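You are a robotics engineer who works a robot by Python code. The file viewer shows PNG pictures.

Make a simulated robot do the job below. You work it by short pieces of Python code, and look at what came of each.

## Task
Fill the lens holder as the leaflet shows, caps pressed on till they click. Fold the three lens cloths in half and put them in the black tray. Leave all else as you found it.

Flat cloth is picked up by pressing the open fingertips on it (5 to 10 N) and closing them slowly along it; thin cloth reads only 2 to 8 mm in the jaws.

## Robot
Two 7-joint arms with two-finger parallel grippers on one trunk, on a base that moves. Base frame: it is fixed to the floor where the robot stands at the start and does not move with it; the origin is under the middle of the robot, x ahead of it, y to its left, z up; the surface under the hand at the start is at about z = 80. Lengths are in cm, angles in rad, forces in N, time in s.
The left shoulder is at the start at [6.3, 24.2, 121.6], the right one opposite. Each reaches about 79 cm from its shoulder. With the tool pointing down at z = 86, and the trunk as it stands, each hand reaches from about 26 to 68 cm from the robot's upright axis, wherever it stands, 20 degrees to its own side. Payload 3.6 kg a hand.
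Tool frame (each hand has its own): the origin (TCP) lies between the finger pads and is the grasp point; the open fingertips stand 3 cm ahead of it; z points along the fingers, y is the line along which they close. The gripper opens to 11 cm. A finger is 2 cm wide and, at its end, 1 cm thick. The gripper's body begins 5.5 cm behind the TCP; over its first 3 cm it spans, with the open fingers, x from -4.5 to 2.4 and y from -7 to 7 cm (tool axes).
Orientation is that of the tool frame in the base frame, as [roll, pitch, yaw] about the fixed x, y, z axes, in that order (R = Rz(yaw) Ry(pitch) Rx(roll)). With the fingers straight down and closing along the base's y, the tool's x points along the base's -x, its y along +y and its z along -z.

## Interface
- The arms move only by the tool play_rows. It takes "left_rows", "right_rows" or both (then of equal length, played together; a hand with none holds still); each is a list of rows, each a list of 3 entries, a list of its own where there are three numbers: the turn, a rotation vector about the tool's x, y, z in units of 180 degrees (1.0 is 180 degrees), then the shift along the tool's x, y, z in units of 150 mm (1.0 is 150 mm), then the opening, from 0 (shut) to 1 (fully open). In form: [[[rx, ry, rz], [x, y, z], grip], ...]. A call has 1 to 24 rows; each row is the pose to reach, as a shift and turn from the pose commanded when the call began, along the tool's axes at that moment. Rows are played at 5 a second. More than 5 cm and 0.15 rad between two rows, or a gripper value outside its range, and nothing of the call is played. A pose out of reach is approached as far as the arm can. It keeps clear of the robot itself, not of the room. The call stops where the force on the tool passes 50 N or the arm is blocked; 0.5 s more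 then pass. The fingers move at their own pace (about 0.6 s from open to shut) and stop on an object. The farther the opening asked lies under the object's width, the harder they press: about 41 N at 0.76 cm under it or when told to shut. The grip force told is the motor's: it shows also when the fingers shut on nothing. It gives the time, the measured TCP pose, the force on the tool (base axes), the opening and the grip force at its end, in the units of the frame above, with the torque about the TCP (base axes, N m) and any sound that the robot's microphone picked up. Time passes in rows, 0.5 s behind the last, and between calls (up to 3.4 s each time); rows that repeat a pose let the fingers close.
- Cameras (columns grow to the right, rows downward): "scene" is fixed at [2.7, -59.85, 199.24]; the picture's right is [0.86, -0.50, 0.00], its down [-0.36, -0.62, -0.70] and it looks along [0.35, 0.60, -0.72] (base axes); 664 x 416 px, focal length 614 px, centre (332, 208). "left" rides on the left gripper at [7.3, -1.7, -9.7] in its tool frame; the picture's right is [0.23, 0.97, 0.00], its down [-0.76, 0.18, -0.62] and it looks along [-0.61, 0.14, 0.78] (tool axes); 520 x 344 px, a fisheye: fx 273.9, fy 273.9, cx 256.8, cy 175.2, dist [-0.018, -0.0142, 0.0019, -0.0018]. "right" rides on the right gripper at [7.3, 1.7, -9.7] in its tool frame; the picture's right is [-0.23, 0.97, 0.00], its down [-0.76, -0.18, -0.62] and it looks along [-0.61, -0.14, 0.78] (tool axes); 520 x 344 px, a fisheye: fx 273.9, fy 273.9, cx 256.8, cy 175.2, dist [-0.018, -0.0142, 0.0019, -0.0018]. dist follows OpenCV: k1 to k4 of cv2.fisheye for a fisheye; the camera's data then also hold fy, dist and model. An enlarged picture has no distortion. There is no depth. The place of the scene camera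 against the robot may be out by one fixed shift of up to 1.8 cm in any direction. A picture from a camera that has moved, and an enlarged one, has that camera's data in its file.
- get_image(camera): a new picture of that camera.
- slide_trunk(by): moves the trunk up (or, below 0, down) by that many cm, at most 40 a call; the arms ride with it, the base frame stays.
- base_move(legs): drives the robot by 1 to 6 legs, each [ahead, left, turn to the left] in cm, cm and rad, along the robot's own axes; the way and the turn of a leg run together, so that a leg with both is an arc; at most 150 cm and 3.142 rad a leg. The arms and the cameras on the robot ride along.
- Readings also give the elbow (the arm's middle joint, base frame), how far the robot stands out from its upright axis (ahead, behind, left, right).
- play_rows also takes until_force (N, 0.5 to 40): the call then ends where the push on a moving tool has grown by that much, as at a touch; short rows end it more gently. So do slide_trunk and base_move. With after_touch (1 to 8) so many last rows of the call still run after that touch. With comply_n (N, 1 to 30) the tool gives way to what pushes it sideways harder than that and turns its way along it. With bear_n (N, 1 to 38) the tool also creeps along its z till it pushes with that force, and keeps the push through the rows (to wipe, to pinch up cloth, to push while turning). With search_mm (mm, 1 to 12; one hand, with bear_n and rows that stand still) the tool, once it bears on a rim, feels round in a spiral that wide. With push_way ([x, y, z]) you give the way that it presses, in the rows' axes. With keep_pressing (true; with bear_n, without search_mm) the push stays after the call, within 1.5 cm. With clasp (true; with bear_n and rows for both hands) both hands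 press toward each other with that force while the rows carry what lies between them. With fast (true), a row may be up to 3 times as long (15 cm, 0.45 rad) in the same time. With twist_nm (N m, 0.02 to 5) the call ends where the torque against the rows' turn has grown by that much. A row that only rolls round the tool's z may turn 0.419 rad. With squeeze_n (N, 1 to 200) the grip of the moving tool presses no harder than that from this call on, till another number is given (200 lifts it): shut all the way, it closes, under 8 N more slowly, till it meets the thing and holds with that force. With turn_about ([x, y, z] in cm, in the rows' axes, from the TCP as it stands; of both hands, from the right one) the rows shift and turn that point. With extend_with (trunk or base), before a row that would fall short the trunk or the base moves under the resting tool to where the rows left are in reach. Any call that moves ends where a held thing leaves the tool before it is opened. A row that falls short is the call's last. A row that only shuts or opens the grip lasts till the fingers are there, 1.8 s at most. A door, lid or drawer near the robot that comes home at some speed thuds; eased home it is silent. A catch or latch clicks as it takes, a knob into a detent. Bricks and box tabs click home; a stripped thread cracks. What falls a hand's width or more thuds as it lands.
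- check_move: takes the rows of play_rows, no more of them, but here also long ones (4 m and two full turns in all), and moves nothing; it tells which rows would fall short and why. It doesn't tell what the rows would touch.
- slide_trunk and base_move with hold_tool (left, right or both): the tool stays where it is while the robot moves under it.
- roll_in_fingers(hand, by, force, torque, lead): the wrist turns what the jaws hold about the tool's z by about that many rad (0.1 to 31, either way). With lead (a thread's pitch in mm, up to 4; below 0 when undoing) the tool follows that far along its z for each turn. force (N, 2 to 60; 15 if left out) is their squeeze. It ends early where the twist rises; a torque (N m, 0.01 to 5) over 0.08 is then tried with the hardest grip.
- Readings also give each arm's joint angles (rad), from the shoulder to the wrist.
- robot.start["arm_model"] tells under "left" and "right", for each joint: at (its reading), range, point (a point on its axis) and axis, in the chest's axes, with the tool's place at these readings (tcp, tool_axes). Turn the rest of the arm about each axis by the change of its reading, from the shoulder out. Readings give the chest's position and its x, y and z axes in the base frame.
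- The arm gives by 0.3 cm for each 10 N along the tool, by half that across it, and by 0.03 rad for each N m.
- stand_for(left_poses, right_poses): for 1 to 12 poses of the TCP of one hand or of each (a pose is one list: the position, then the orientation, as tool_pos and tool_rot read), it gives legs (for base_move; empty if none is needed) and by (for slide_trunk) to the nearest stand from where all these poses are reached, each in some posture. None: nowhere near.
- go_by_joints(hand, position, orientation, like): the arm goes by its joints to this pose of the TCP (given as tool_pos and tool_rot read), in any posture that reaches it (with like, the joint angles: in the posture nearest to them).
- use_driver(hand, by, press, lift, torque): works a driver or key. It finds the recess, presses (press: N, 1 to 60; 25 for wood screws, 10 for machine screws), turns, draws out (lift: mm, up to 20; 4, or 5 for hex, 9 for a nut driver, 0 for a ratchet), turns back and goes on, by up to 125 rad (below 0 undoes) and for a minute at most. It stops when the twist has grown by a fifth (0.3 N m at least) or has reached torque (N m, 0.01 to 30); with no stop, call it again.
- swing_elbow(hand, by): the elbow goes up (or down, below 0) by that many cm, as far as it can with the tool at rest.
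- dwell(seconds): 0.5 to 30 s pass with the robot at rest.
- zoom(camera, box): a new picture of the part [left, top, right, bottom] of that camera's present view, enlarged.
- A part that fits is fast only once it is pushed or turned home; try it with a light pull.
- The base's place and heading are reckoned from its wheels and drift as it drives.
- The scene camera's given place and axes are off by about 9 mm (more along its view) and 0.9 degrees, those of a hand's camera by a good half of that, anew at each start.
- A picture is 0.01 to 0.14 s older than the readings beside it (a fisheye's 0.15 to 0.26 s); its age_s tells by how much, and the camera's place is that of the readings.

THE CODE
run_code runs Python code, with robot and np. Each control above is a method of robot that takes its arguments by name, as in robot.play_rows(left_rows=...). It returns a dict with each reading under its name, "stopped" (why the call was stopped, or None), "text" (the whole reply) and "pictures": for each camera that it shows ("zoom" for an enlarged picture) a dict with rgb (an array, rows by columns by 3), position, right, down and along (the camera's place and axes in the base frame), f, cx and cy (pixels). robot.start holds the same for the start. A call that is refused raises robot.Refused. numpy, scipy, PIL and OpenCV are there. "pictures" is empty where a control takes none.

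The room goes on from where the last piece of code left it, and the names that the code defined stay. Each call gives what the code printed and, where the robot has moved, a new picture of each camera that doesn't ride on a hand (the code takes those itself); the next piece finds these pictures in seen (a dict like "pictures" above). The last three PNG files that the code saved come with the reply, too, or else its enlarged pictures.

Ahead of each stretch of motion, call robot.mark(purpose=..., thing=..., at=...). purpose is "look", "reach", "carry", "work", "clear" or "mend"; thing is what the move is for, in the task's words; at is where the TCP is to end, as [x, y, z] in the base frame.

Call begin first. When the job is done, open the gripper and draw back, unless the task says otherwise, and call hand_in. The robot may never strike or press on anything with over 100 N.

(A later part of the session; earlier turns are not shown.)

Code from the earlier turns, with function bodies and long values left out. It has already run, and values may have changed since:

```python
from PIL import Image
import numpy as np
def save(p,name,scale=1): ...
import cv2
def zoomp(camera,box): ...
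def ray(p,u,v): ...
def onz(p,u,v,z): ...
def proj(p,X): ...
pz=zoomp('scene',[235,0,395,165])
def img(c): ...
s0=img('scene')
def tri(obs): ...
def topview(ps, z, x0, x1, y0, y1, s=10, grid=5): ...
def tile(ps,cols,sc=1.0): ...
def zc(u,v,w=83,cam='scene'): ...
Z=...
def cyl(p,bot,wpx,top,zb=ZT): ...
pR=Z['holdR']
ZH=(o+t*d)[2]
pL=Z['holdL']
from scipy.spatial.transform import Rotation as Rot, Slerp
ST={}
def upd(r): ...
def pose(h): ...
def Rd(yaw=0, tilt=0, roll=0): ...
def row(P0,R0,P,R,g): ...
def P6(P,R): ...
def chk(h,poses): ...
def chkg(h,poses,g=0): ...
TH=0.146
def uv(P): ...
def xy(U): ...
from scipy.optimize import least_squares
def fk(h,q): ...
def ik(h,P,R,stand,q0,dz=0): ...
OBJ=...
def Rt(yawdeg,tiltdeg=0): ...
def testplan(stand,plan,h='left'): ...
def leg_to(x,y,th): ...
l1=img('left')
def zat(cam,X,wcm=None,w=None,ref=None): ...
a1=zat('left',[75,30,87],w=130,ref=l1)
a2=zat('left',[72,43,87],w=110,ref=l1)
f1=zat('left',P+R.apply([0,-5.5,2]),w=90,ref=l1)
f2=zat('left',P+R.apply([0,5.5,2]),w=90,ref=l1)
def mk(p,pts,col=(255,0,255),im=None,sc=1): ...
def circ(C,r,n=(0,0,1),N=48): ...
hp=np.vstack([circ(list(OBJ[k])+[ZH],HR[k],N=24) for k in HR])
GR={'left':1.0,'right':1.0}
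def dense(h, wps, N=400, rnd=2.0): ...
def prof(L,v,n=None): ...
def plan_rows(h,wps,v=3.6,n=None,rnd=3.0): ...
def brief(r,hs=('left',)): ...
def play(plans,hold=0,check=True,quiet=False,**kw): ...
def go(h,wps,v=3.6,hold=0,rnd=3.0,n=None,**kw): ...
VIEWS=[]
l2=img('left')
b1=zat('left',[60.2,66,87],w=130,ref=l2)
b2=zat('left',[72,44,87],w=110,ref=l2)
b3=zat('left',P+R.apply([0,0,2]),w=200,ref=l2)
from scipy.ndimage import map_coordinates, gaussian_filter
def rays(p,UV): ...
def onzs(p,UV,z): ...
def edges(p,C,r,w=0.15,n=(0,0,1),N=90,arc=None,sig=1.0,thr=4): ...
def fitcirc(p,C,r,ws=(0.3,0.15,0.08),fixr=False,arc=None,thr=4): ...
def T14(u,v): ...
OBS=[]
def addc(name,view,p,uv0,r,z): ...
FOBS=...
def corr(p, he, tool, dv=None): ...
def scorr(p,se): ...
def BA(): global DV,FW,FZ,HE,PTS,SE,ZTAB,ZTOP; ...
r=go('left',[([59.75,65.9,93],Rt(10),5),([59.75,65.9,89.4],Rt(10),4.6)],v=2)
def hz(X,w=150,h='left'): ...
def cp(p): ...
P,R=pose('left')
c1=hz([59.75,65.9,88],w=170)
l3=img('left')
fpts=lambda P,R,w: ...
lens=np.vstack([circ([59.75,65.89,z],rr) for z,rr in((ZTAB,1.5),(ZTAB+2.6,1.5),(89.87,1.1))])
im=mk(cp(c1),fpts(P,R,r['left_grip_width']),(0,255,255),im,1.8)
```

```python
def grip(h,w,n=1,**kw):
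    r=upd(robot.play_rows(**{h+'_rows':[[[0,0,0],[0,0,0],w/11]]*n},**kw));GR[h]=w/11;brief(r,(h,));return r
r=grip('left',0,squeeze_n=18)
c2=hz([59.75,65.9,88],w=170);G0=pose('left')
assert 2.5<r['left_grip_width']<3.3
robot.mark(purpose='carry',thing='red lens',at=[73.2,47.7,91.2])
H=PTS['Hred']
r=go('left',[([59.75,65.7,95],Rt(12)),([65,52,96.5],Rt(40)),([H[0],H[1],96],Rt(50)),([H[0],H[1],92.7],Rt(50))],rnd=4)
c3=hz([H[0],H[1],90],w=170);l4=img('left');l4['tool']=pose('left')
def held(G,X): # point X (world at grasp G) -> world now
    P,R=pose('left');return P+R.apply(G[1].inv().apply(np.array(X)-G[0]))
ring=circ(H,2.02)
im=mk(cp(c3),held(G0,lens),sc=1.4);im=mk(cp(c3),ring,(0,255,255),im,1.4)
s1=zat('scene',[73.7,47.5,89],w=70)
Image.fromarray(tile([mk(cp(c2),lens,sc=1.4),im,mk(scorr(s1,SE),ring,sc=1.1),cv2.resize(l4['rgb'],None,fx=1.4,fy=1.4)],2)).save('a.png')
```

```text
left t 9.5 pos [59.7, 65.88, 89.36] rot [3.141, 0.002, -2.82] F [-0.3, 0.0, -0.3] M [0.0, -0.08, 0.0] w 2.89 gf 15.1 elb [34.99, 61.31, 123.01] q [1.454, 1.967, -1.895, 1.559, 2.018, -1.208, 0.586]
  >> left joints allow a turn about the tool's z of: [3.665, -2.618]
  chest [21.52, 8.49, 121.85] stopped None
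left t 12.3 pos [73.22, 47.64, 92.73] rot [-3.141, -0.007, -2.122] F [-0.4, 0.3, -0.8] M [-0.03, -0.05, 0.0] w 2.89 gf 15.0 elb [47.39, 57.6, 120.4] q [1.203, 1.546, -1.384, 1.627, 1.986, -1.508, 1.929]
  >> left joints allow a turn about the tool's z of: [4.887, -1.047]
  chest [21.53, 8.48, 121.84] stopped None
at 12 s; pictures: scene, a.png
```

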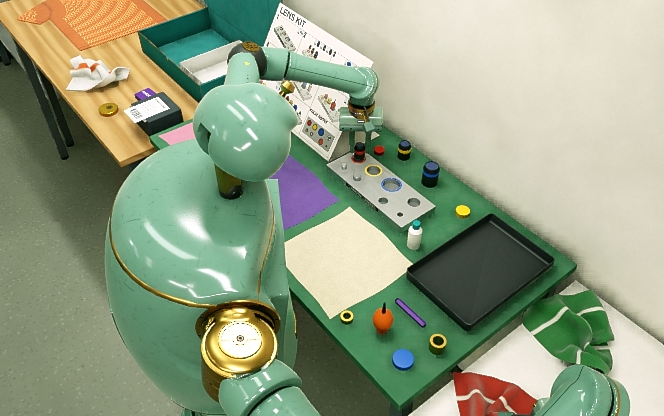

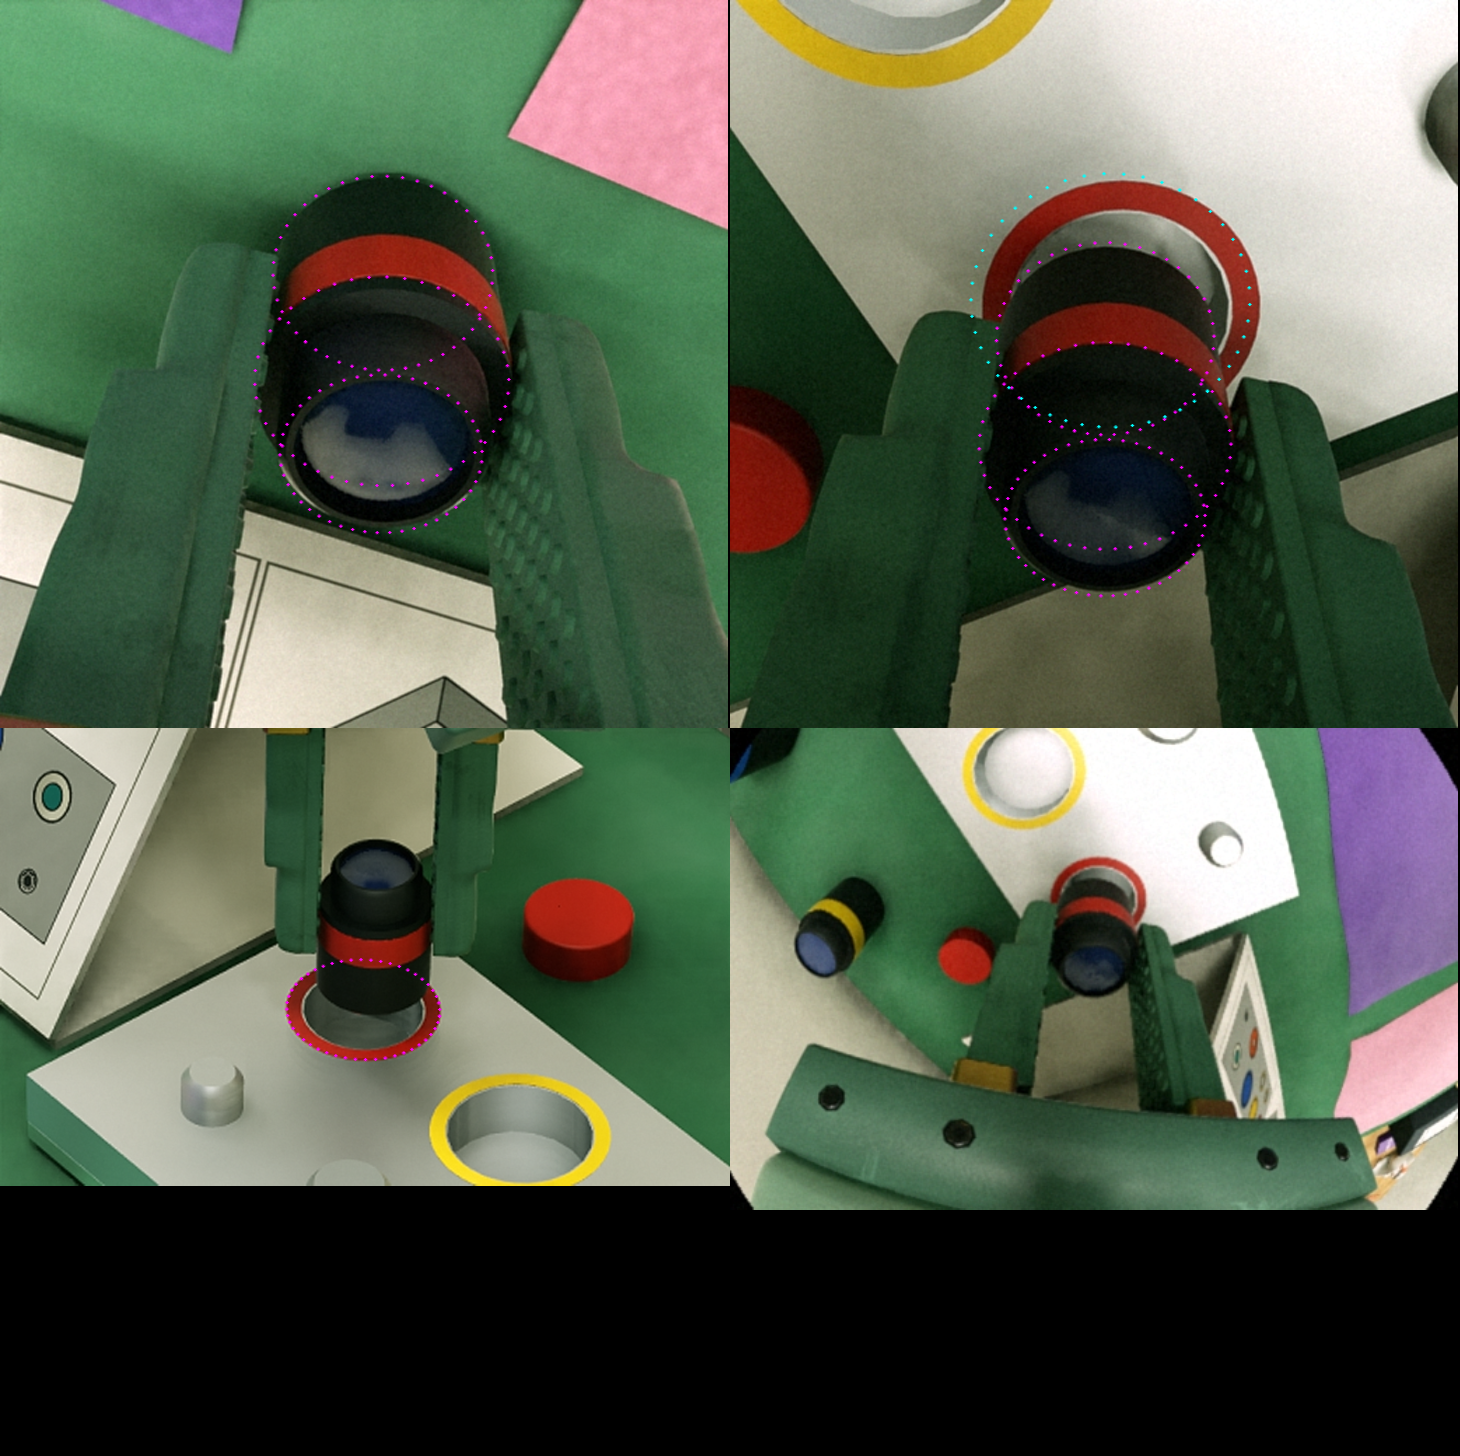

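```python
def near(p,C,deg=80):
    t=(p['position']-np.array(C))[:2];t/=np.linalg.norm(t)
    return lambda d:d[:2]@t>np.cos(np.radians(deg))
def fit3(p,C,r,ws=(0.25,0.12,0.06),arc=None):
    # known radius, free height
    C=np.array(C,float);rr=r
    C,rr,e,n=fitcirc(p,C,r,ws,arc=arc)
    o=p['position'];C2=o+(C-o)*r/rr
    return C2,rr,e,n
q=cp(c3)
Cr,rr,e,n=fitcirc(q,H+[-0.1,0.1,0],2.0,(0.25,0.12,0.06),arc=near(q,H,110));print('ring',Cr.round(2),rr,e,n, 'if r=2.009:',(q['position']+(Cr-q['position'])*2.009/rr).round(2))
B=held(G0,[59.75,65.89,ZTAB])
Cb,rb,e,n=fitcirc(q,B,1.48,(0.12,0.06),arc=near(q,B,70));print('foot',Cb.round(2),rb,e,n)
Cb2,rb2,e,n=fitcirc(q,B+[0,0,1.68],1.5,(0.15,0.06),arc=near(q,B,70));print('band',Cb2.round(2),rb2,e,n)
y1=hz(PTS['Hyel'],w=130);Cy,ry,e,n=fitcirc(cp(y1),PTS['Hyel'],2.3);print('yel',Cy.round(2),ry,e,n,2.341*.9847)
qs=scorr(s1,SE)
Cs,rs,e,n=fitcirc(qs,B+[0.15,-0.15,0],1.47,(0.25,0.12,0.06),arc=near(qs,B,70),fixr=True);print('scene foot',Cs.round(2),rs,e,n,'hole',H.round(2))
im=mk(q,circ(Cr,rr),(0,255,255),sc=1.5);im=mk(q,np.vstack([circ(Cb,rb),circ(Cb2,rb2)]),im=im,sc=1.5)
Image.fromarray(tile([im,mk(qs,circ(Cs,rs),sc=1.3)],2)).save('a.png')
```

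```text
ring [73.05 47.8  88.33] 2.01675280503902 0.0030850540824456374 55 if r=2.009: [73.04 47.77 88.39]
foot [73.23 47.72 89.32] 1.4970871716347958 0.002324406197658835 35
band [73.22 47.68 91.  ] 1.5105164177509889 0.002324139179083362 34
yel [74.03 41.67 88.33] 2.317289737546922 0.0024046287789092347 90 2.3051827
scene foot [73.39 47.61 89.32] 1.47 0.008388493532831665 34 hole [73.16 47.66 88.33]
at 12 s; pictures: a.png
```

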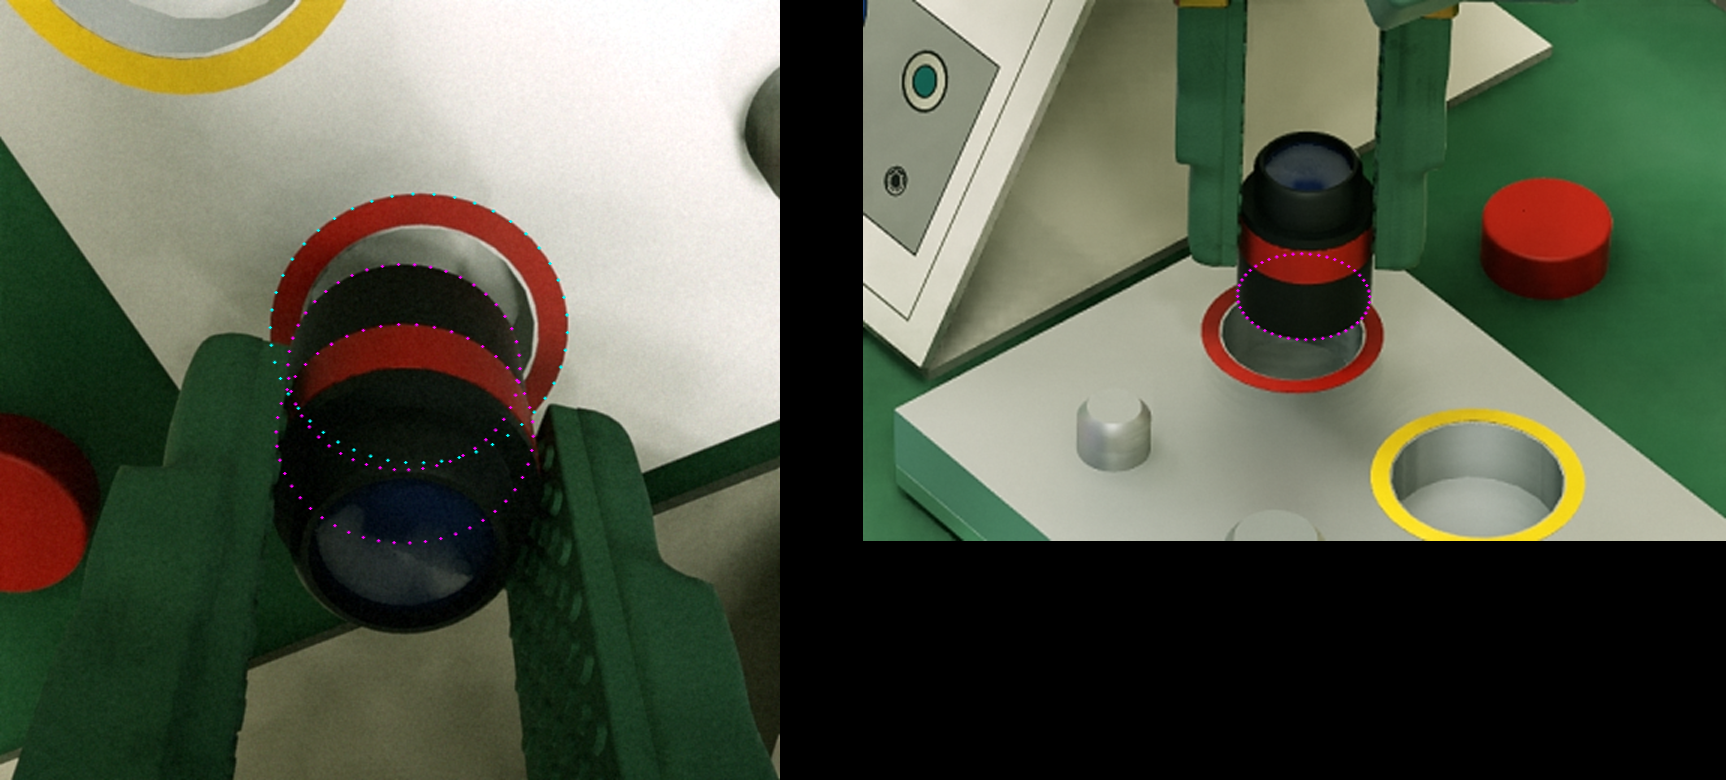

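```python
def rel(h,ds,g=None,**kw):
    P,R=pose(h);g=GR[h] if g is None else g/11
    return play({h:[(P+np.array(d,float),R,g) for d in ds]},**kw)
def down(h,dx,dy,dz,first=0.5,step=0.4,f=5,**kw):
    n=max(1,int(np.ceil((dz-first)/step)))
    ds=[[dx*.6,dy*.6,-first*.4],[dx,dy,-first]]+[[dx,dy,-first-(dz-first)*(i+1)/n] for i in range(n)]
    return rel(h,ds,until_force=f,**kw)
r=down('left',-0.2,0.06,2.9)
c4=hz([H[0],H[1],89],w=170);s2=zat('scene',[73.7,47.5,88],w=70)
Image.fromarray(tile([mk(cp(c4),circ(Cr,rr),(0,255,255),sc=1.3),cv2.resize(s2['rgb'],None,fx=1.2,fy=1.2)],2)).save('a.png')
```

```text
left t 14.6 pos [73.02, 47.74, 90.2] rot [-3.141, -0.007, -2.122] F [-0.3, 0.4, -0.5] M [-0.05, -0.03, 0.0] w 2.89 gf 14.7 elb [47.81, 57.4, 119.81] q [1.155, 1.525, -1.408, 1.602, 1.946, -1.419, 1.892]
  >> left joints allow a turn about the tool's z of: [4.887, -1.047]
  >> stopped in row 8 (left hand): the force on the tool changed by as much as was asked; the commanded pose now lies on the row's line, as far along as the tool got
  chest [21.53, 8.47, 121.83] stopped stopped in row 8 (left hand): the force on the tool changed by as much as was asked; the commanded pose now lies on the row's line, as far along as the tool got
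at 15 s; pictures: scene, a.png
```

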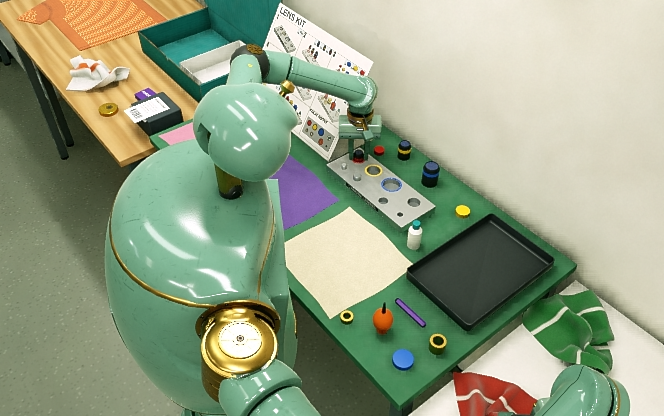

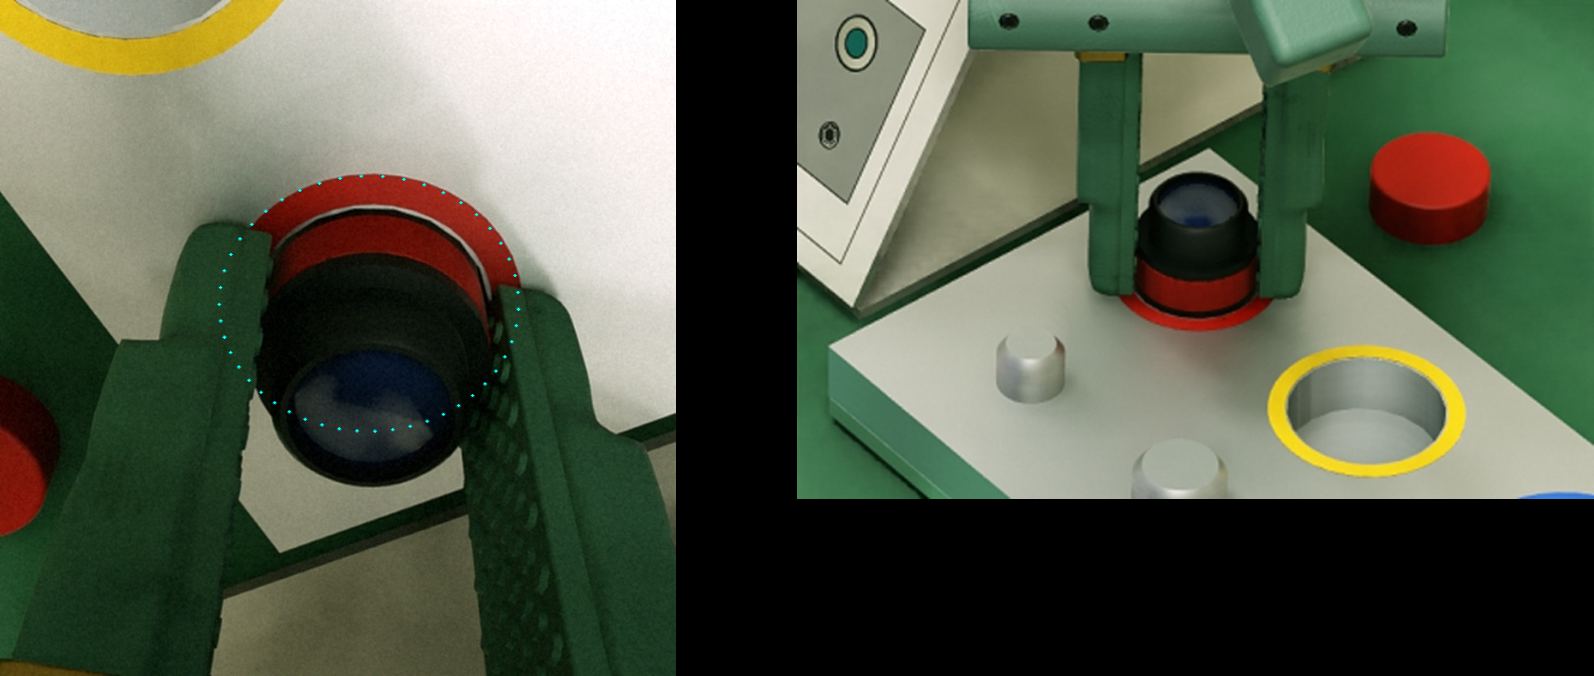

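```python
VIEWS.append({'tool':c3['tool'],'pics':[c3,y1]})
OBS.append(('Hred',2,c3,proj(q,Cr)[0],0.8));OBS.append(('Hyel',2,y1,proj(cp(y1),Cy)[0],0.8))
BA()
def S(p): return scorr(p,SE)
M={}
for n,p,bot,w,top in [('yellens',Z['backs'],(282,214),104,(293,76)),('bluelens',Z['bluelens'],(322,322),138,(348,143)),('redcap',Z['backs'],(84,175),85,(86,121)),('bottle',Z['bottle'],(157,383),106,(185,169)),('yelcap',Z['bottle'],(549,132),115,(555,67)),('smalltube',Z['blower'],(130,287),101,(131.5,214.5)),('blower',Z['blower'],(409,364),87,(434,109)),('bluecap',Z['bluecap'],(190,375),170,(197,268)),('bigtube',Z['bluecap'],(463,248),130,(478,134))]:
    C,d,hh,e=cyl(S(p),bot,w,top,ZTAB);M[n]=dict(c=C+e/2,r=d/2,z0=ZTAB,z1=ZTAB+hh);print(n,(C+e/2).round(2),d,hh,uv(C).round(1))
M['blower']['r']=2.2
M['redlens']=dict(c=PTS['Hred'][:2],r=1.5,z0=ZTOP,z1=ZTOP-1.57+3.8)
for n,q_,rr in(('peg1',(189,190),.83),('peg2',(293,275),1.13)): M[n]=dict(c=onz(S(pL),*q_,ZTOP)[:2],r=rr,z0=ZTOP,z1=ZTOP+1.4)
spz=S(pz);LA=onz(spz,366,405,ZTAB);LB=onz(spz,159,237,ZTAB);le=(LB-LA)/np.linalg.norm(LB-LA)
d=ray(spz,480,155);LT=spz['position']+d*((LA-spz['position'])@le)/(d@le);print('leaflet',uv(LA),uv(LT))
UW=uv(onz(S(s0),577,266,ZTAB))[0];print('table back',UW,uv(onz(S(s0),398.5,405,ZTAB)))
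def box(x,y,z,n=5): return np.array([[a,b,c] for a in np.linspace(*x,n) for b in np.linspace(*y,n+2) for c in np.linspace(*z,n)])
def gpts(h,w):
    sy=-1.7 if h=='left' else 1.7;yb=max(5.6,w/2+1.5)
    parts={'body':box((-4.5,2.4),(-yb,yb),(-8.5,-5.5),7),'wrist':np.vstack([circ([0,0,z],4.2,N=16) for z in np.arange(-23,-8,2.)]),'cam':box((5.6,9.5),(sy-1.8,sy+1.8),(-13,-8.3),3),
      'fing':np.vstack([box((-1,1),(s*w/2,s*(w/2+t)),zz,4) for s in(-1,1) for t,zz in((1.0,(-0.5,FZ)),(1.5,(-5.5,-0.5)))])}
    return parts
def clear(h,plan,skip=()):
    best={}
    lu=(LT-LA);Lh=np.linalg.norm(lu);lu=lu/Lh
    for i,(P,R,g) in enumerate(plan):
        for pn,pts in gpts(h,max(g*11,0)).items():
            X=P+R.apply(pts);D={}
            a=np.clip((X-LA)@le,0,41);b=np.clip((X-LA)@lu,0,Lh);D['leaflet']=np.linalg.norm(X-LA-a[:,None]*le-b[:,None]*lu,axis=1).min()
            D['wall']=UW-(X@[np.cos(TH),np.sin(TH),0]).max();D['table']=X[:,2].min()-ZTAB
            U=np.array([X@[np.cos(TH),np.sin(TH),0],X@[-np.sin(TH),np.cos(TH),0],X[:,2]]).T
            D['holder']=np.linalg.norm(np.maximum(np.maximum([70.5,10.2,0]-U,U-[83,40.2,ZTOP]),0),axis=1).min()
            for n,m in M.items():
                if n in skip: continue
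                dr=np.linalg.norm(X[:,:2]-m['c'],axis=1)-m['r'];dz=X[:,2]-m['z1']
                D[n]=np.where((dr<0)&(dz<0),np.maximum(dr,dz),np.hypot(np.maximum(dr,0),np.maximum(dz,0))).min()
            for n,v in D.items():
                if v<best.get(n,(99,))[0]: best[n]=(round(float(v),2),pn,i)
    out={k:v for k,v in sorted(best.items(),key=lambda kv:kv[1][0]) if v[0]<3}
    print('clear',out);return min([v[0] for v in out.values()]+[3])
def sgo(h,wps,v=3.6,rnd=3.0,skip=(),mn=0.15,pre=[],**kw):
    pl=pre+plan_rows(h,wps,v,None,rnd)
    assert clear(h,plan_rows(h,wps,1.0,None,rnd),skip)>=mn,'too close'
    return play({h:pl},**kw)
```

```text
HE [-0.0992 -0.146  -0.0452  0.0078 -0.0042 -0.0075] 
SE [-0.1051 -0.0934 -0.6043  0.0053 -0.006   0.0063] 
FW,FZ,ZTOP,ZTAB [ 0.93  1.65 88.33 85.94] 
DV [[ 0.033  0.068 -0.012 -0.001 -0.001 -0.001]
 [-0.082  0.033 -0.024  0.     0.001  0.003]
 [ 0.048 -0.107  0.053  0.    -0.    -0.003]]
{'Hblower': [69.93, 30.49, 88.33], 'Hblue': [75.15, 34.49, 88.33], 'Hbottle': [76.42, 26.15, 88.33], 'Hpen': [70.88, 24.3, 88.33], 'Hred': [73.11, 47.72, 88.33], 'Hyel': [74.07, 41.56, 88.33], 'cBL': [75.96, 51.64, 88.33], 'cBR': [80.44, 22.24, 88.33], 'cFL': [64.16, 49.87, 88.33], 'redtop': [59.69, 65.92, 89.85], 'tpink': [57.26, 66.12, 86.03], 'tpur': [58.18, 62.71, 86.03]}
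res [0.2 0.3 0.  0.2 0.1 0.3 0.  0.3 0.1 0.3 0.3 0.5 0.1 0.6 0.5 0.4 0.2 0.2
 0.7 0.3 0.2 0.3 0.2 0.5 0.1 0.5 0.7 1.6 2.9 0.2 0.1] [ 0.1  0.  -0.4  1.1 -0.2 -0.1  0.6 -0.3  0.7  0.3 -1.1 -0.4 -0.2 -0.5]
yellens [86.21 44.45] 3.64 4.71 [91.8 31.4]
bluelens [86.1  32.14] 4.61 5.95 [89.9 19.2]
redcap [81.1  49.41] 3.0 1.22 [87.5 37.1]
bottle [69.4 15.9] 3.21 7.75 [71.   5.6]
yelcap [86.56 18.45] 3.66 1.1 [88.4  5.6]
smalltube [44.13  5.32] 2.75 1.43 [44.4 -1.2]
blower [49.34 -0.73] 2.33 9.91 [48.7 -7.9]
bluecap [48.92 -9.38] 4.35 1.54 [ 47.1 -16.5]
bigtube [ 57.  -10.3] 3.4 2.75 [ 55.  -18.6]
leaflet [73.91407166 43.16251964 85.93778775] [ 89.13300714  43.4128556  111.77524036]
table back 96.84432302698536 [ 39.76567137 -22.9057872   85.93778775]
at 15 s; pictures: none, as the robot has not moved
```

```python
def leave(h,w,wps,**kw):
    # open in place (2 rows), then go on in the same call
    P,R=pose(h);GR[h]=w/11
    return sgo(h,wps,pre=[(P,R,w/11)]*3,**kw)
Y=M['yellens']['c'];P,R=pose('left')
robot.mark(purpose='reach',thing='yellow lens',at=[Y[0],Y[1],89.8])
r=leave('left',4.3,[(P+[0,0,4.5],R),(xy([82,31.5,96]),Rt(30,5),5.2),([Y[0]-.5,Y[1],94.3],Rt(0,12),5.4)],v=2.8)
c5=hz([Y[0],Y[1],88.5],w=170);q=cp(c5)
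m=M['yellens'];mod=np.vstack([circ([*Y,ZTAB],m['r']),circ([*Y,m['z1']],1.4)])
Cb,rb,e,n=fitcirc(q,[*Y,ZTAB],1.8,(0.4,0.2,0.08),arc=near(q,[*Y,0],70));print(Cb,rb,e,n)
im=mk(q,mod,sc=1.5);Image.fromarray(mk(q,circ(Cb,rb),(0,255,255),im,1.5)).save('a.png')
```

```text
clear {'redlens': (0.59, 'fing', 1), 'holder': (0.61, 'fing', 0), 'leaflet': (0.98, 'body', 0), 'yellens': (2.11, 'fing', 32), 'peg1': (2.15, 'fing', 1), 'wall': (2.32, 'body', 32)}
left t 18.5 pos [85.62, 44.34, 94.25] rot [3.14, 0.211, -3.002] F [-0.1, 0.1, -0.2] M [-0.02, 0.0, 0.0] w 5.4 gf 0.0 elb [54.2, 52.2, 116.8] q [1.223, 1.239, -1.21, 1.269, 1.778, -1.506, 1.002]
  >> left joints allow a turn about the tool's z of: [4.014, -1.92]
  chest [21.53, 8.48, 121.84] stopped None
[86.21813814 44.72269929 85.93778775] 1.9620235342871193 0.02407785649967864 27
at 18 s; pictures: scene, a.png
```

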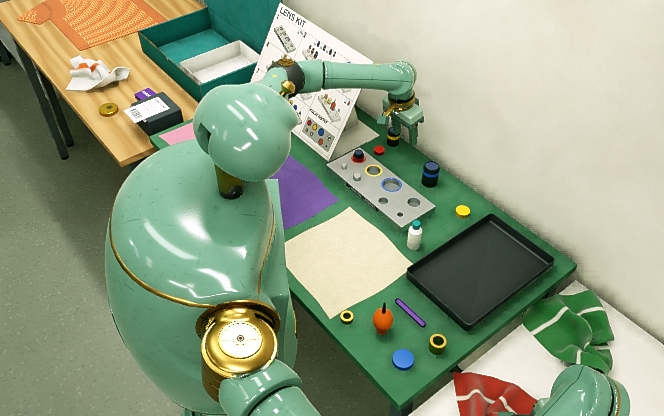

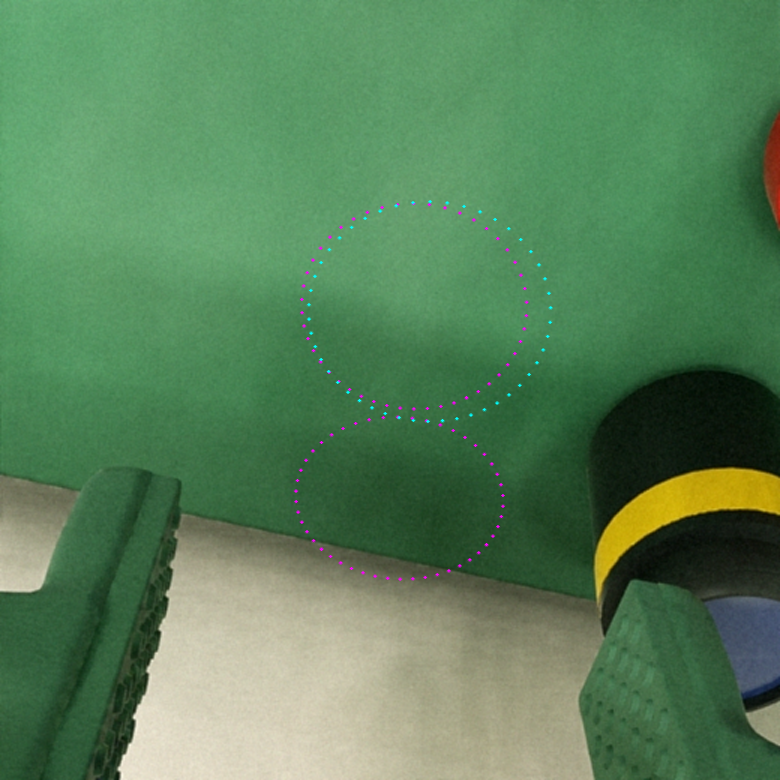

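```python
s3=zoomp('scene',[345,95,455,164]);l5=img('left');l5['tool']=pose('left')
c6=hz([87.5,49.5,88],w=170)
Image.fromarray(tile([cv2.resize(s3['rgb'],None,fx=1.3,fy=1.3),cv2.resize(l5['rgb'],None,fx=1.6,fy=1.6),c6['rgb'],zoomp('scene',[310,120,490,260])],2)).save('a.png')
print(r['text'])
```

```text
time: 18.5
left_tool_pos: [85.62, 44.34, 94.25]
left_tool_rot: [3.14, 0.211, -3.002]
left_ft_force: [-0.1, 0.1, -0.2]
left_moment: [-0.02, 0.0, 0.0]
left_grip_width: 5.4
left_gripper_force: 0.0
left_joint angles: [1.223, 1.239, -1.21, 1.269, 1.778, -1.506, 1.002]
left_elbow: [54.2, 52.2, 116.8]
right_tool_pos: [49.17, -44.47, 108.22]
right_tool_rot: [-3.138, 0.005, 2.758]
right_ft_force: [-0.2, 0.0, 0.1]
right_moment: [0.0, -0.02, -0.01]
right_grip_width: 11.0
right_gripper_force: 0.0
right_joint angles: [1.566, 1.052, -1.213, 1.592, 2.339, -2.286, 1.347]
right_elbow: [21.0, -45.21, 120.4]
left joints allow a turn about the tool's z of: [4.014, -1.92]
trunk travel left (down, up): [-33.2, 43.1]
robot x, y, heading: [17.67, 10.37, -0.388]
stands out: [55.0, 31.0, 63.0, 57.0]
chest position: [21.53, 8.48, 121.84]
chest axes: [[0.9191, -0.375, -0.1209], [0.3778, 0.9259, 0.0], [0.112, -0.0457, 0.9927]]
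at 18 s; pictures: a.png
```

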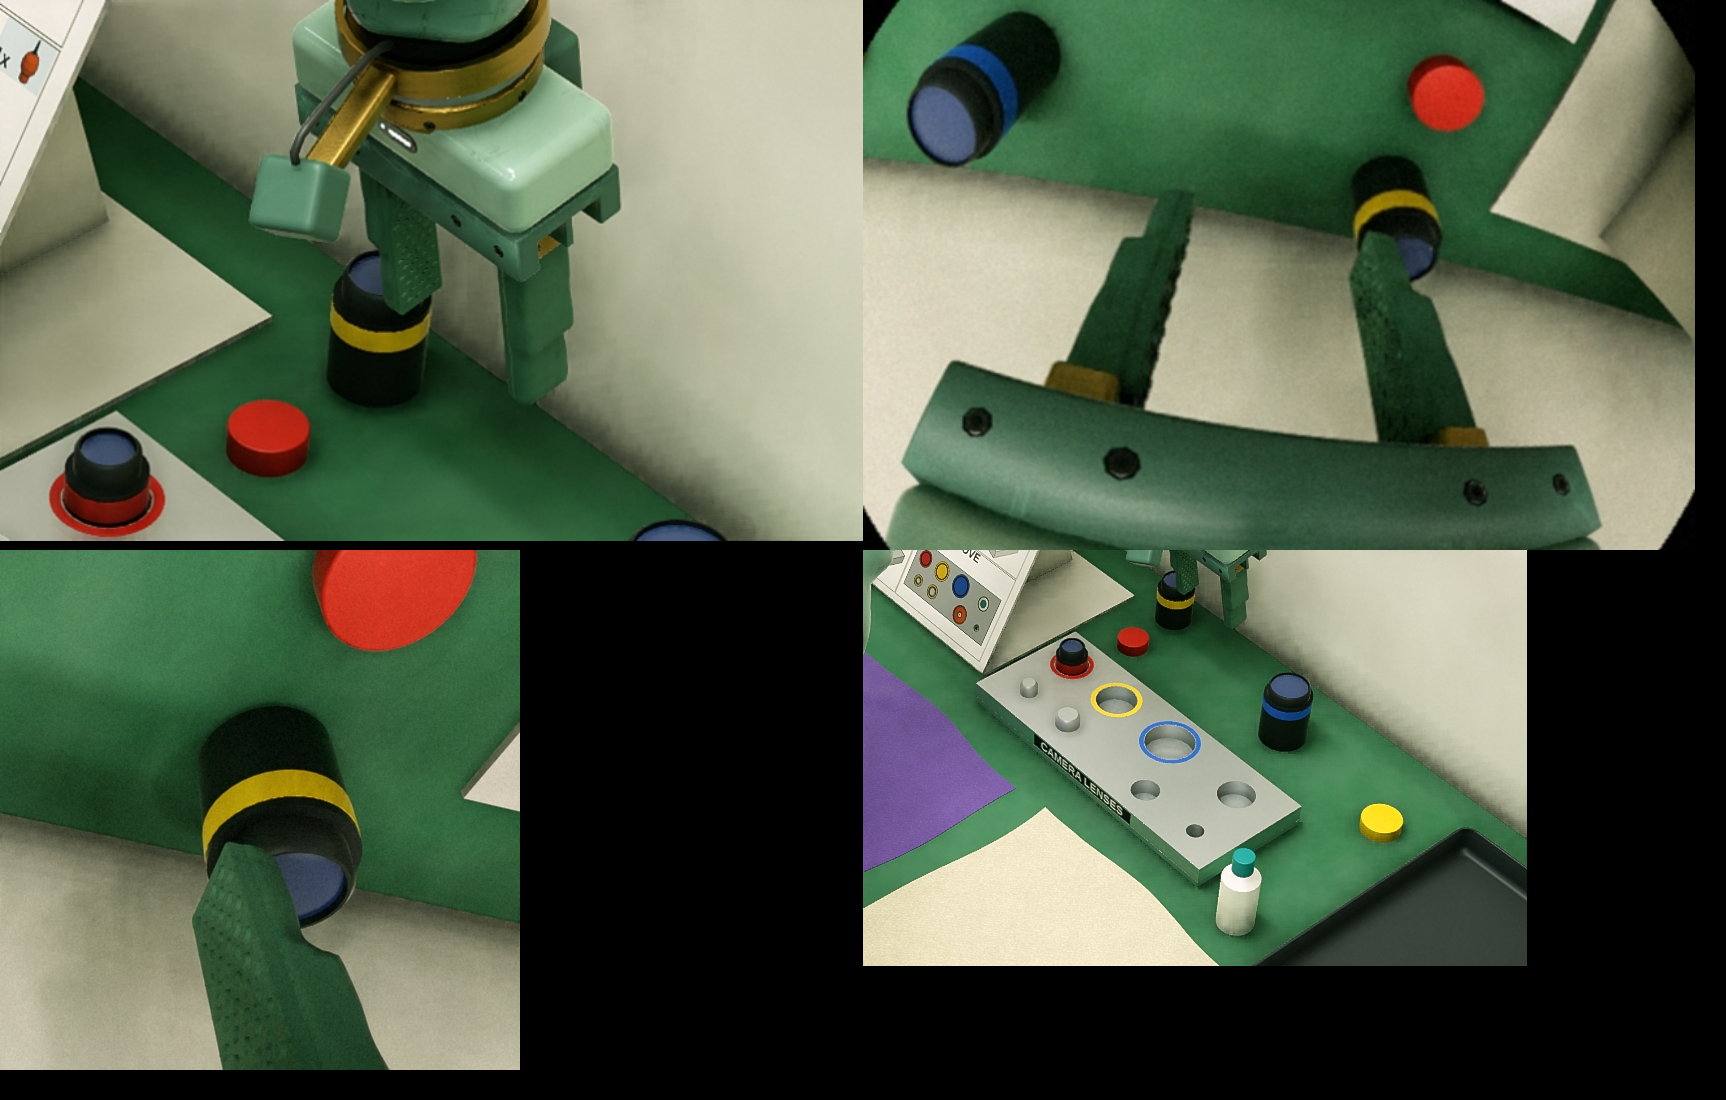

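```python
C,d,hh,e=cyl(S(s3),(377/1.3,406/1.3),98/1.3,(383/1.3,275/1.3),ZTAB);print(C,d,hh,uv(C))
q=cp(c6);Cb,rb,e,n=fitcirc(q,[*C,ZTAB],1.82,(0.4,0.2,0.08),arc=near(q,[*C,0],70));print(Cb,rb,e,n,uv(Cb))
qq=cp(l5);print('table edge',[uv(onz(qq,u/1.6,v/1.6,ZTAB)).round(1) for u,v in((870-863,160),(1250-863,212),(1600-863,305))])
M['yellens']['c']=Cb[:2];Y=Cb[:2]
for yw,tl in((0,15),(0,20),(15,20),(25,20),(35,20),(25,25),(45,20),(60,15)):
    R=Rt(yw,tl);Pg=np.array([*Y,ZTAB+2.6])-R.apply([0,0,FZ-0.5])
    print(yw,tl,uv(Pg).round(1),end=' ');clear('left',[(Pg+[0,0,dz],R,5.2/11) for dz in(0,2,4)]);print('   ',chkg('left',[(Pg+[0,0,4],R),(Pg,R)])[:150])
Image.fromarray(mk(q,circ(Cb,rb),(0,255,255),sc=1.3)).save('a.png')
```

```text
[87.02 50.98] 3.59 4.63 [93.51085253 37.7777879 ]
[86.78059214 50.56292981 85.93778775] 1.4658431856195826 0.03205545795981435 30 [93.2133156  37.39998445 85.93778775]
table edge [array([97.2,  4.3, 85.9]), array([96.7, 30.9, 85.9]), array([97.3, 57.3, 85.9])]
0 15 [92.9 37.4 89.6] clear {'yellens': (0.78, 'fing', 0), 'wall': (1.01, 'body', 2), 'leaflet': (1.8, 'wrist', 1), 'table': (1.86, 'fing', 0)}
    every row is in reach
0 20 [92.8 37.4 89.6] clear {'yellens': (0.78, 'fing', 0), 'wall': (1.68, 'body', 2), 'leaflet': (1.79, 'wrist', 0), 'table': (1.79, 'fing', 0)}
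    every row is in reach
15 20 [92.8 37.3 89.6] clear {'wall': (0.29, 'body', 0), 'yellens': (0.78, 'fing', 0), 'table': (1.79, 'fing', 0)}
    every row is in reach
25 20 [92.9 37.2 89.6] clear {'wall': (-0.51, 'body', 0), 'yellens': (0.78, 'fing', 0), 'table': (1.79, 'fing', 0)}
    every row is in reach
35 20 [92.9 37.2 89.6] clear {'wall': (-1.18, 'body', 2), 'yellens': (0.78, 'fing', 0), 'table': (1.79, 'fing', 0), 'redcap': (2.71, 'fing', 0)}
    every row is in reach
25 25 [92.8 37.2 89.6] clear {'wall': (0.11, 'body', 0), 'yellens': (0.78, 'fing', 0), 'table': (1.72, 'fing', 0)}
    every row is in reach
45 20 [92.9 37.1 89.6] clear {'wall': (-1.71, 'body', 2), 'yellens': (0.78, 'fing', 0), 'table': (1.79, 'fing', 0), 'redcap': (2.13, 'fing', 0)}
    every row is in reach
60 15 [93.1 37.1 89.6] clear {'wall': (-2.53, 'body', 2), 'yellens': (0.78, 'fing', 0), 'redcap': (1.31, 'fing', 0), 'table': (1.86, 'fing', 0)}
    every row is in reach
at 18 s; pictures: scene, a.png
```

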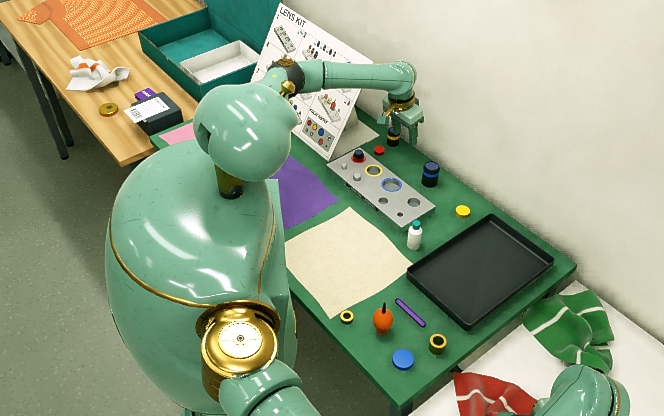

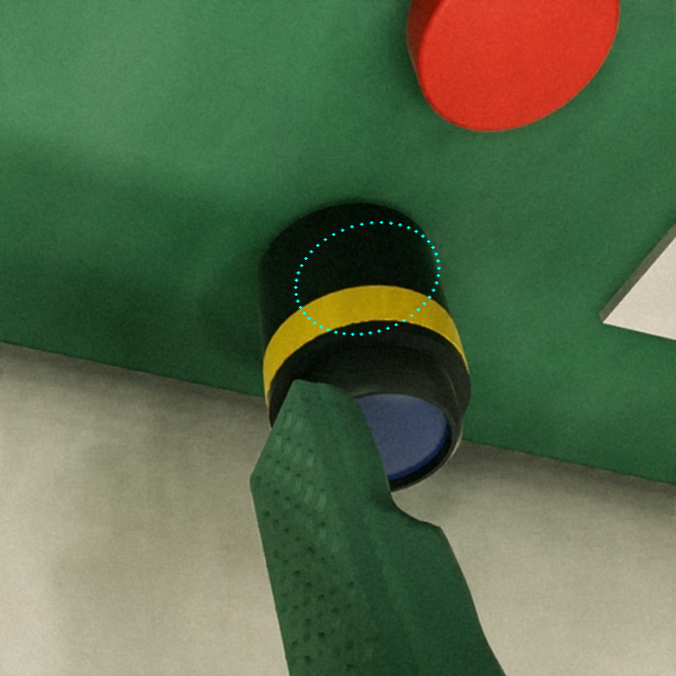

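```python
Cb,rb,e,n=fitcirc(q,[86.75,50.15,ZTAB],1.82,(0.3,0.15,0.08),arc=near(q,[*C,0],70),fixr=True);print(Cb,rb,e,n,uv(Cb))
M['yellens']['c']=Cb[:2];Y=Cb[:2]
Rg=Rt(10,25);Pg=np.array([*Y,ZTAB+2.9])-Rg.apply([0,0,FZ-0.7])
clear('left',[(Pg+[0,0,dz],Rg,5.2/11) for dz in(0,2,4)])
def stand_now(): return ST['robot x, y, heading']
def armclear(h,P,R):
    qq,e,pts=ik(h,P,R,stand_now(),np.array(ST[h+'_joint angles']));X=np.linspace(pts[3],pts[5],30);lu=LT-LA;Lh=np.linalg.norm(lu);lu=lu/Lh
    a=np.clip((X-LA)@le,0,41);b=np.clip((X-LA)@lu,0,Lh);print('forearm axis to leaflet',np.linalg.norm(X-LA-a[:,None]*le-b[:,None]*lu,axis=1).min().round(1),'elbow',uv(pts[3]).round(0),'wrist',uv(pts[5]).round(1),qq.round(2))
armclear('left',Pg,Rg);armclear('left',Pg+[0,0,4],Rg);armclear('left',*pose('left'))
P,R=pose('left');qq,e,pts=ik('left',P,R,stand_now(),np.array(ST['left_joint angles']))
s4=zoomp('scene',[330,40,450,115])
sph=np.vstack([circ(pts[5],4.2,n=s4['along']),circ(pts[5],6,n=s4['along'])])
Image.fromarray(tile([mk(q,circ(Cb,rb),(0,255,255)),mk(S(s4),sph)],2)).save('a.png')
```

```text
[86.8890016  50.06875473 85.93778775] 1.82 0.007384963256251265 35 [93.24867817 36.89529533 85.93778775]
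clear {'yellens': (0.78, 'fing', 0), 'wall': (1.29, 'body', 0), 'table': (1.84, 'fing', 0), 'redlens': (2.8, 'cam', 0)}
forearm axis to leaflet 7.8 elbow [ 60.  46. 116.] wrist [ 84.9  35.4 106.9] [ 1.07  1.31 -1.26  1.29  1.46 -1.09  1.13]
forearm axis to leaflet 8.6 elbow [ 59.  47. 118.] wrist [ 84.9  35.4 110.9] [ 1.14  1.36 -1.23  1.36  1.51 -1.2   1.15]
forearm axis to leaflet 11.7 elbow [ 61.  44. 117.] wrist [ 87.2  31.4 112.8] [ 1.22  1.24 -1.21  1.28  1.78 -1.5   1.01]
at 18 s; pictures: a.png
```

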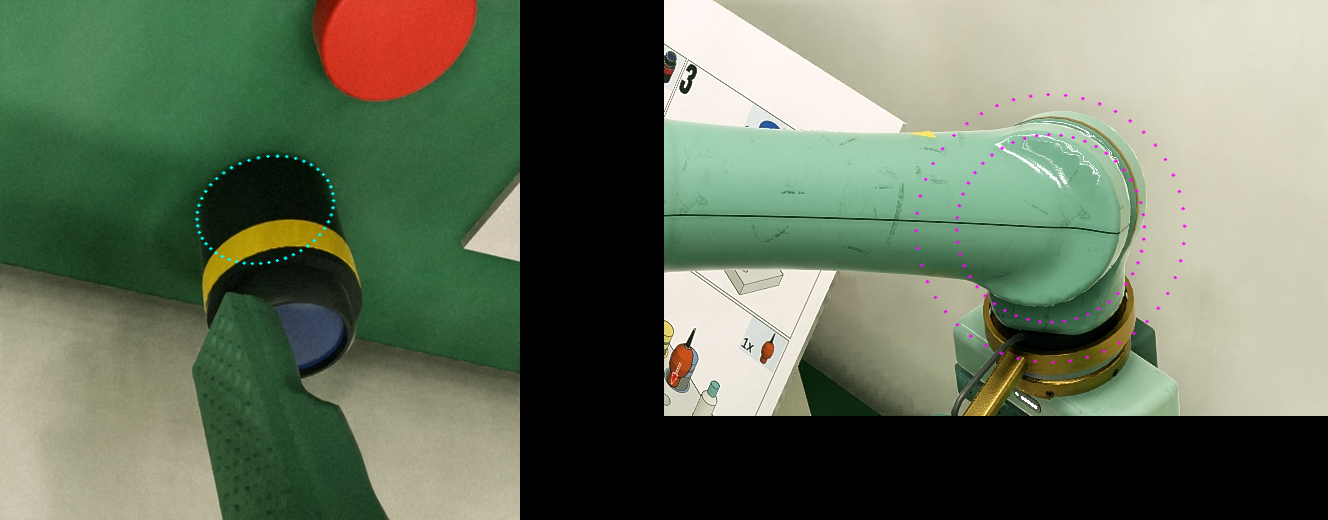

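```python
robot.mark(purpose='reach',thing='yellow lens',at=Pg.round(1).tolist())
r=sgo('left',[(Pg+[-0.3,0,4.4],Rg,5.4),(Pg+[0,0,2.5],Rg,5.4),(Pg,Rg,5.2)],v=1.8,rnd=1.5)
c7=hz([*Y,88.5],w=180);q=cp(c7)
Cb,rb,e,n=fitcirc(q,[*Y,ZTAB],1.82,(0.25,0.12,0.06),arc=near(q,[*Y,0],70));print(Cb,rb,e,n)
P,R=pose('left')
im=mk(q,circ(Cb,rb),sc=1.4);Image.fromarray(mk(q,fpts(P,R,r['left_grip_width']),(0,255,255),im,1.4)).save('a.png')
```

```text
clear {'yellens': (0.78, 'fing', 14), 'wall': (1.29, 'body', 12), 'table': (1.84, 'fing', 14), 'redlens': (2.8, 'cam', 14)}
left t 21.4 pos [86.84, 50.22, 92.67] rot [3.103, 0.468, -2.824] F [0.1, 0.3, 5.7] M [0.16, 0.08, 0.03] w 5.11 gf 0.2 elb [51.9, 54.29, 116.89] q [1.1, 1.333, -1.215, 1.33, 1.438, -1.183, 1.173]
  >> left joints allow a turn about the tool's z of: [4.189, -1.745]
  >> stops so far: 1, the hardest at 52 N
  >> stopped in row 9 (left hand): the force on the tool passed its limit at 52 N (the readings are from after the stop); the commanded pose is now the measured one
  chest [21.49, 8.42, 121.82] stopped stopped in row 9 (left hand): the force on the tool passed its limit at 52 N (the readings are from after the stop); the commanded pose is now the measured one
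[86.58709106 49.82006288 85.93778775] 1.5510650787451608 0.016292463328161144 27
at 21 s; hardest force stop 52 N; pictures: scene, a.png
```

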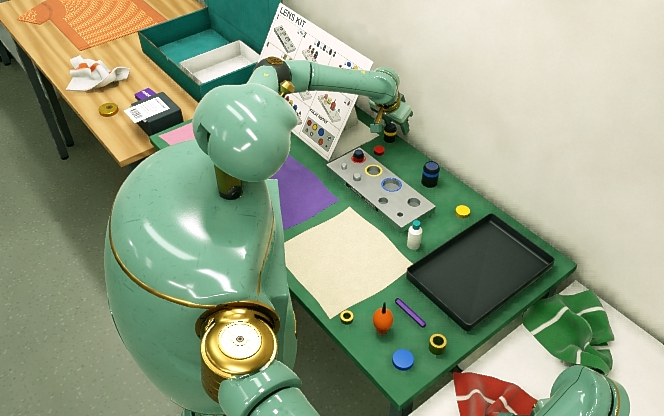

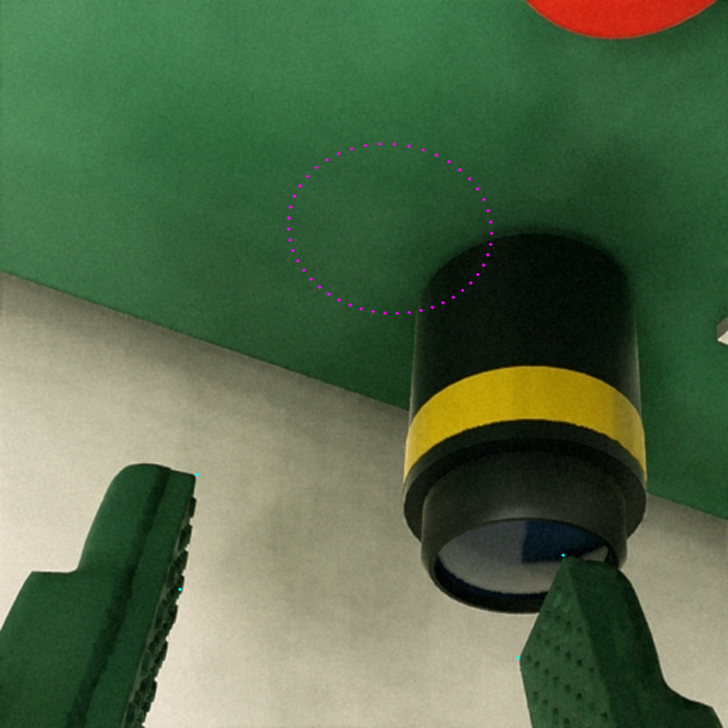

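```python
robot.mark(purpose='mend',thing='yellow lens',at=[86.6,50.2,93.9])
P,R=pose('left')
r=sgo('left',[(P+[-0.2,0,1.2],Rg,5.4)],v=1.0,mn=-9)
c8=hz([87.6,52.4,88.5],w=180);q=cp(c8)
s5=zoomp('scene',[350,95,433,147])
Image.fromarray(tile([mk(q,circ([87.6,52.4,ZTAB],1.82),sc=1.4),mk(S(s5),circ([87.6,52.4,ZTAB],1.82),sc=1.4)],2)).save('a.png')
```

```text
clear {'yellens': (0.68, 'fing', 0), 'wall': (1.05, 'body', 0)}
left t 22.4 pos [86.65, 50.31, 93.77] rot [-3.131, 0.43, -2.817] F [0.2, 0.2, -0.7] M [-0.01, -0.01, 0.0] w 5.42 gf 0.1 elb [51.58, 54.62, 117.42] q [1.114, 1.354, -1.192, 1.323, 1.536, -1.206, 1.107]
  >> left joints allow a turn about the tool's z of: [4.014, -1.745]
  >> stops so far: 1, the hardest at 52 N
  chest [21.57, 8.49, 121.82] stopped None
at 22 s; pictures: scene, a.png
```

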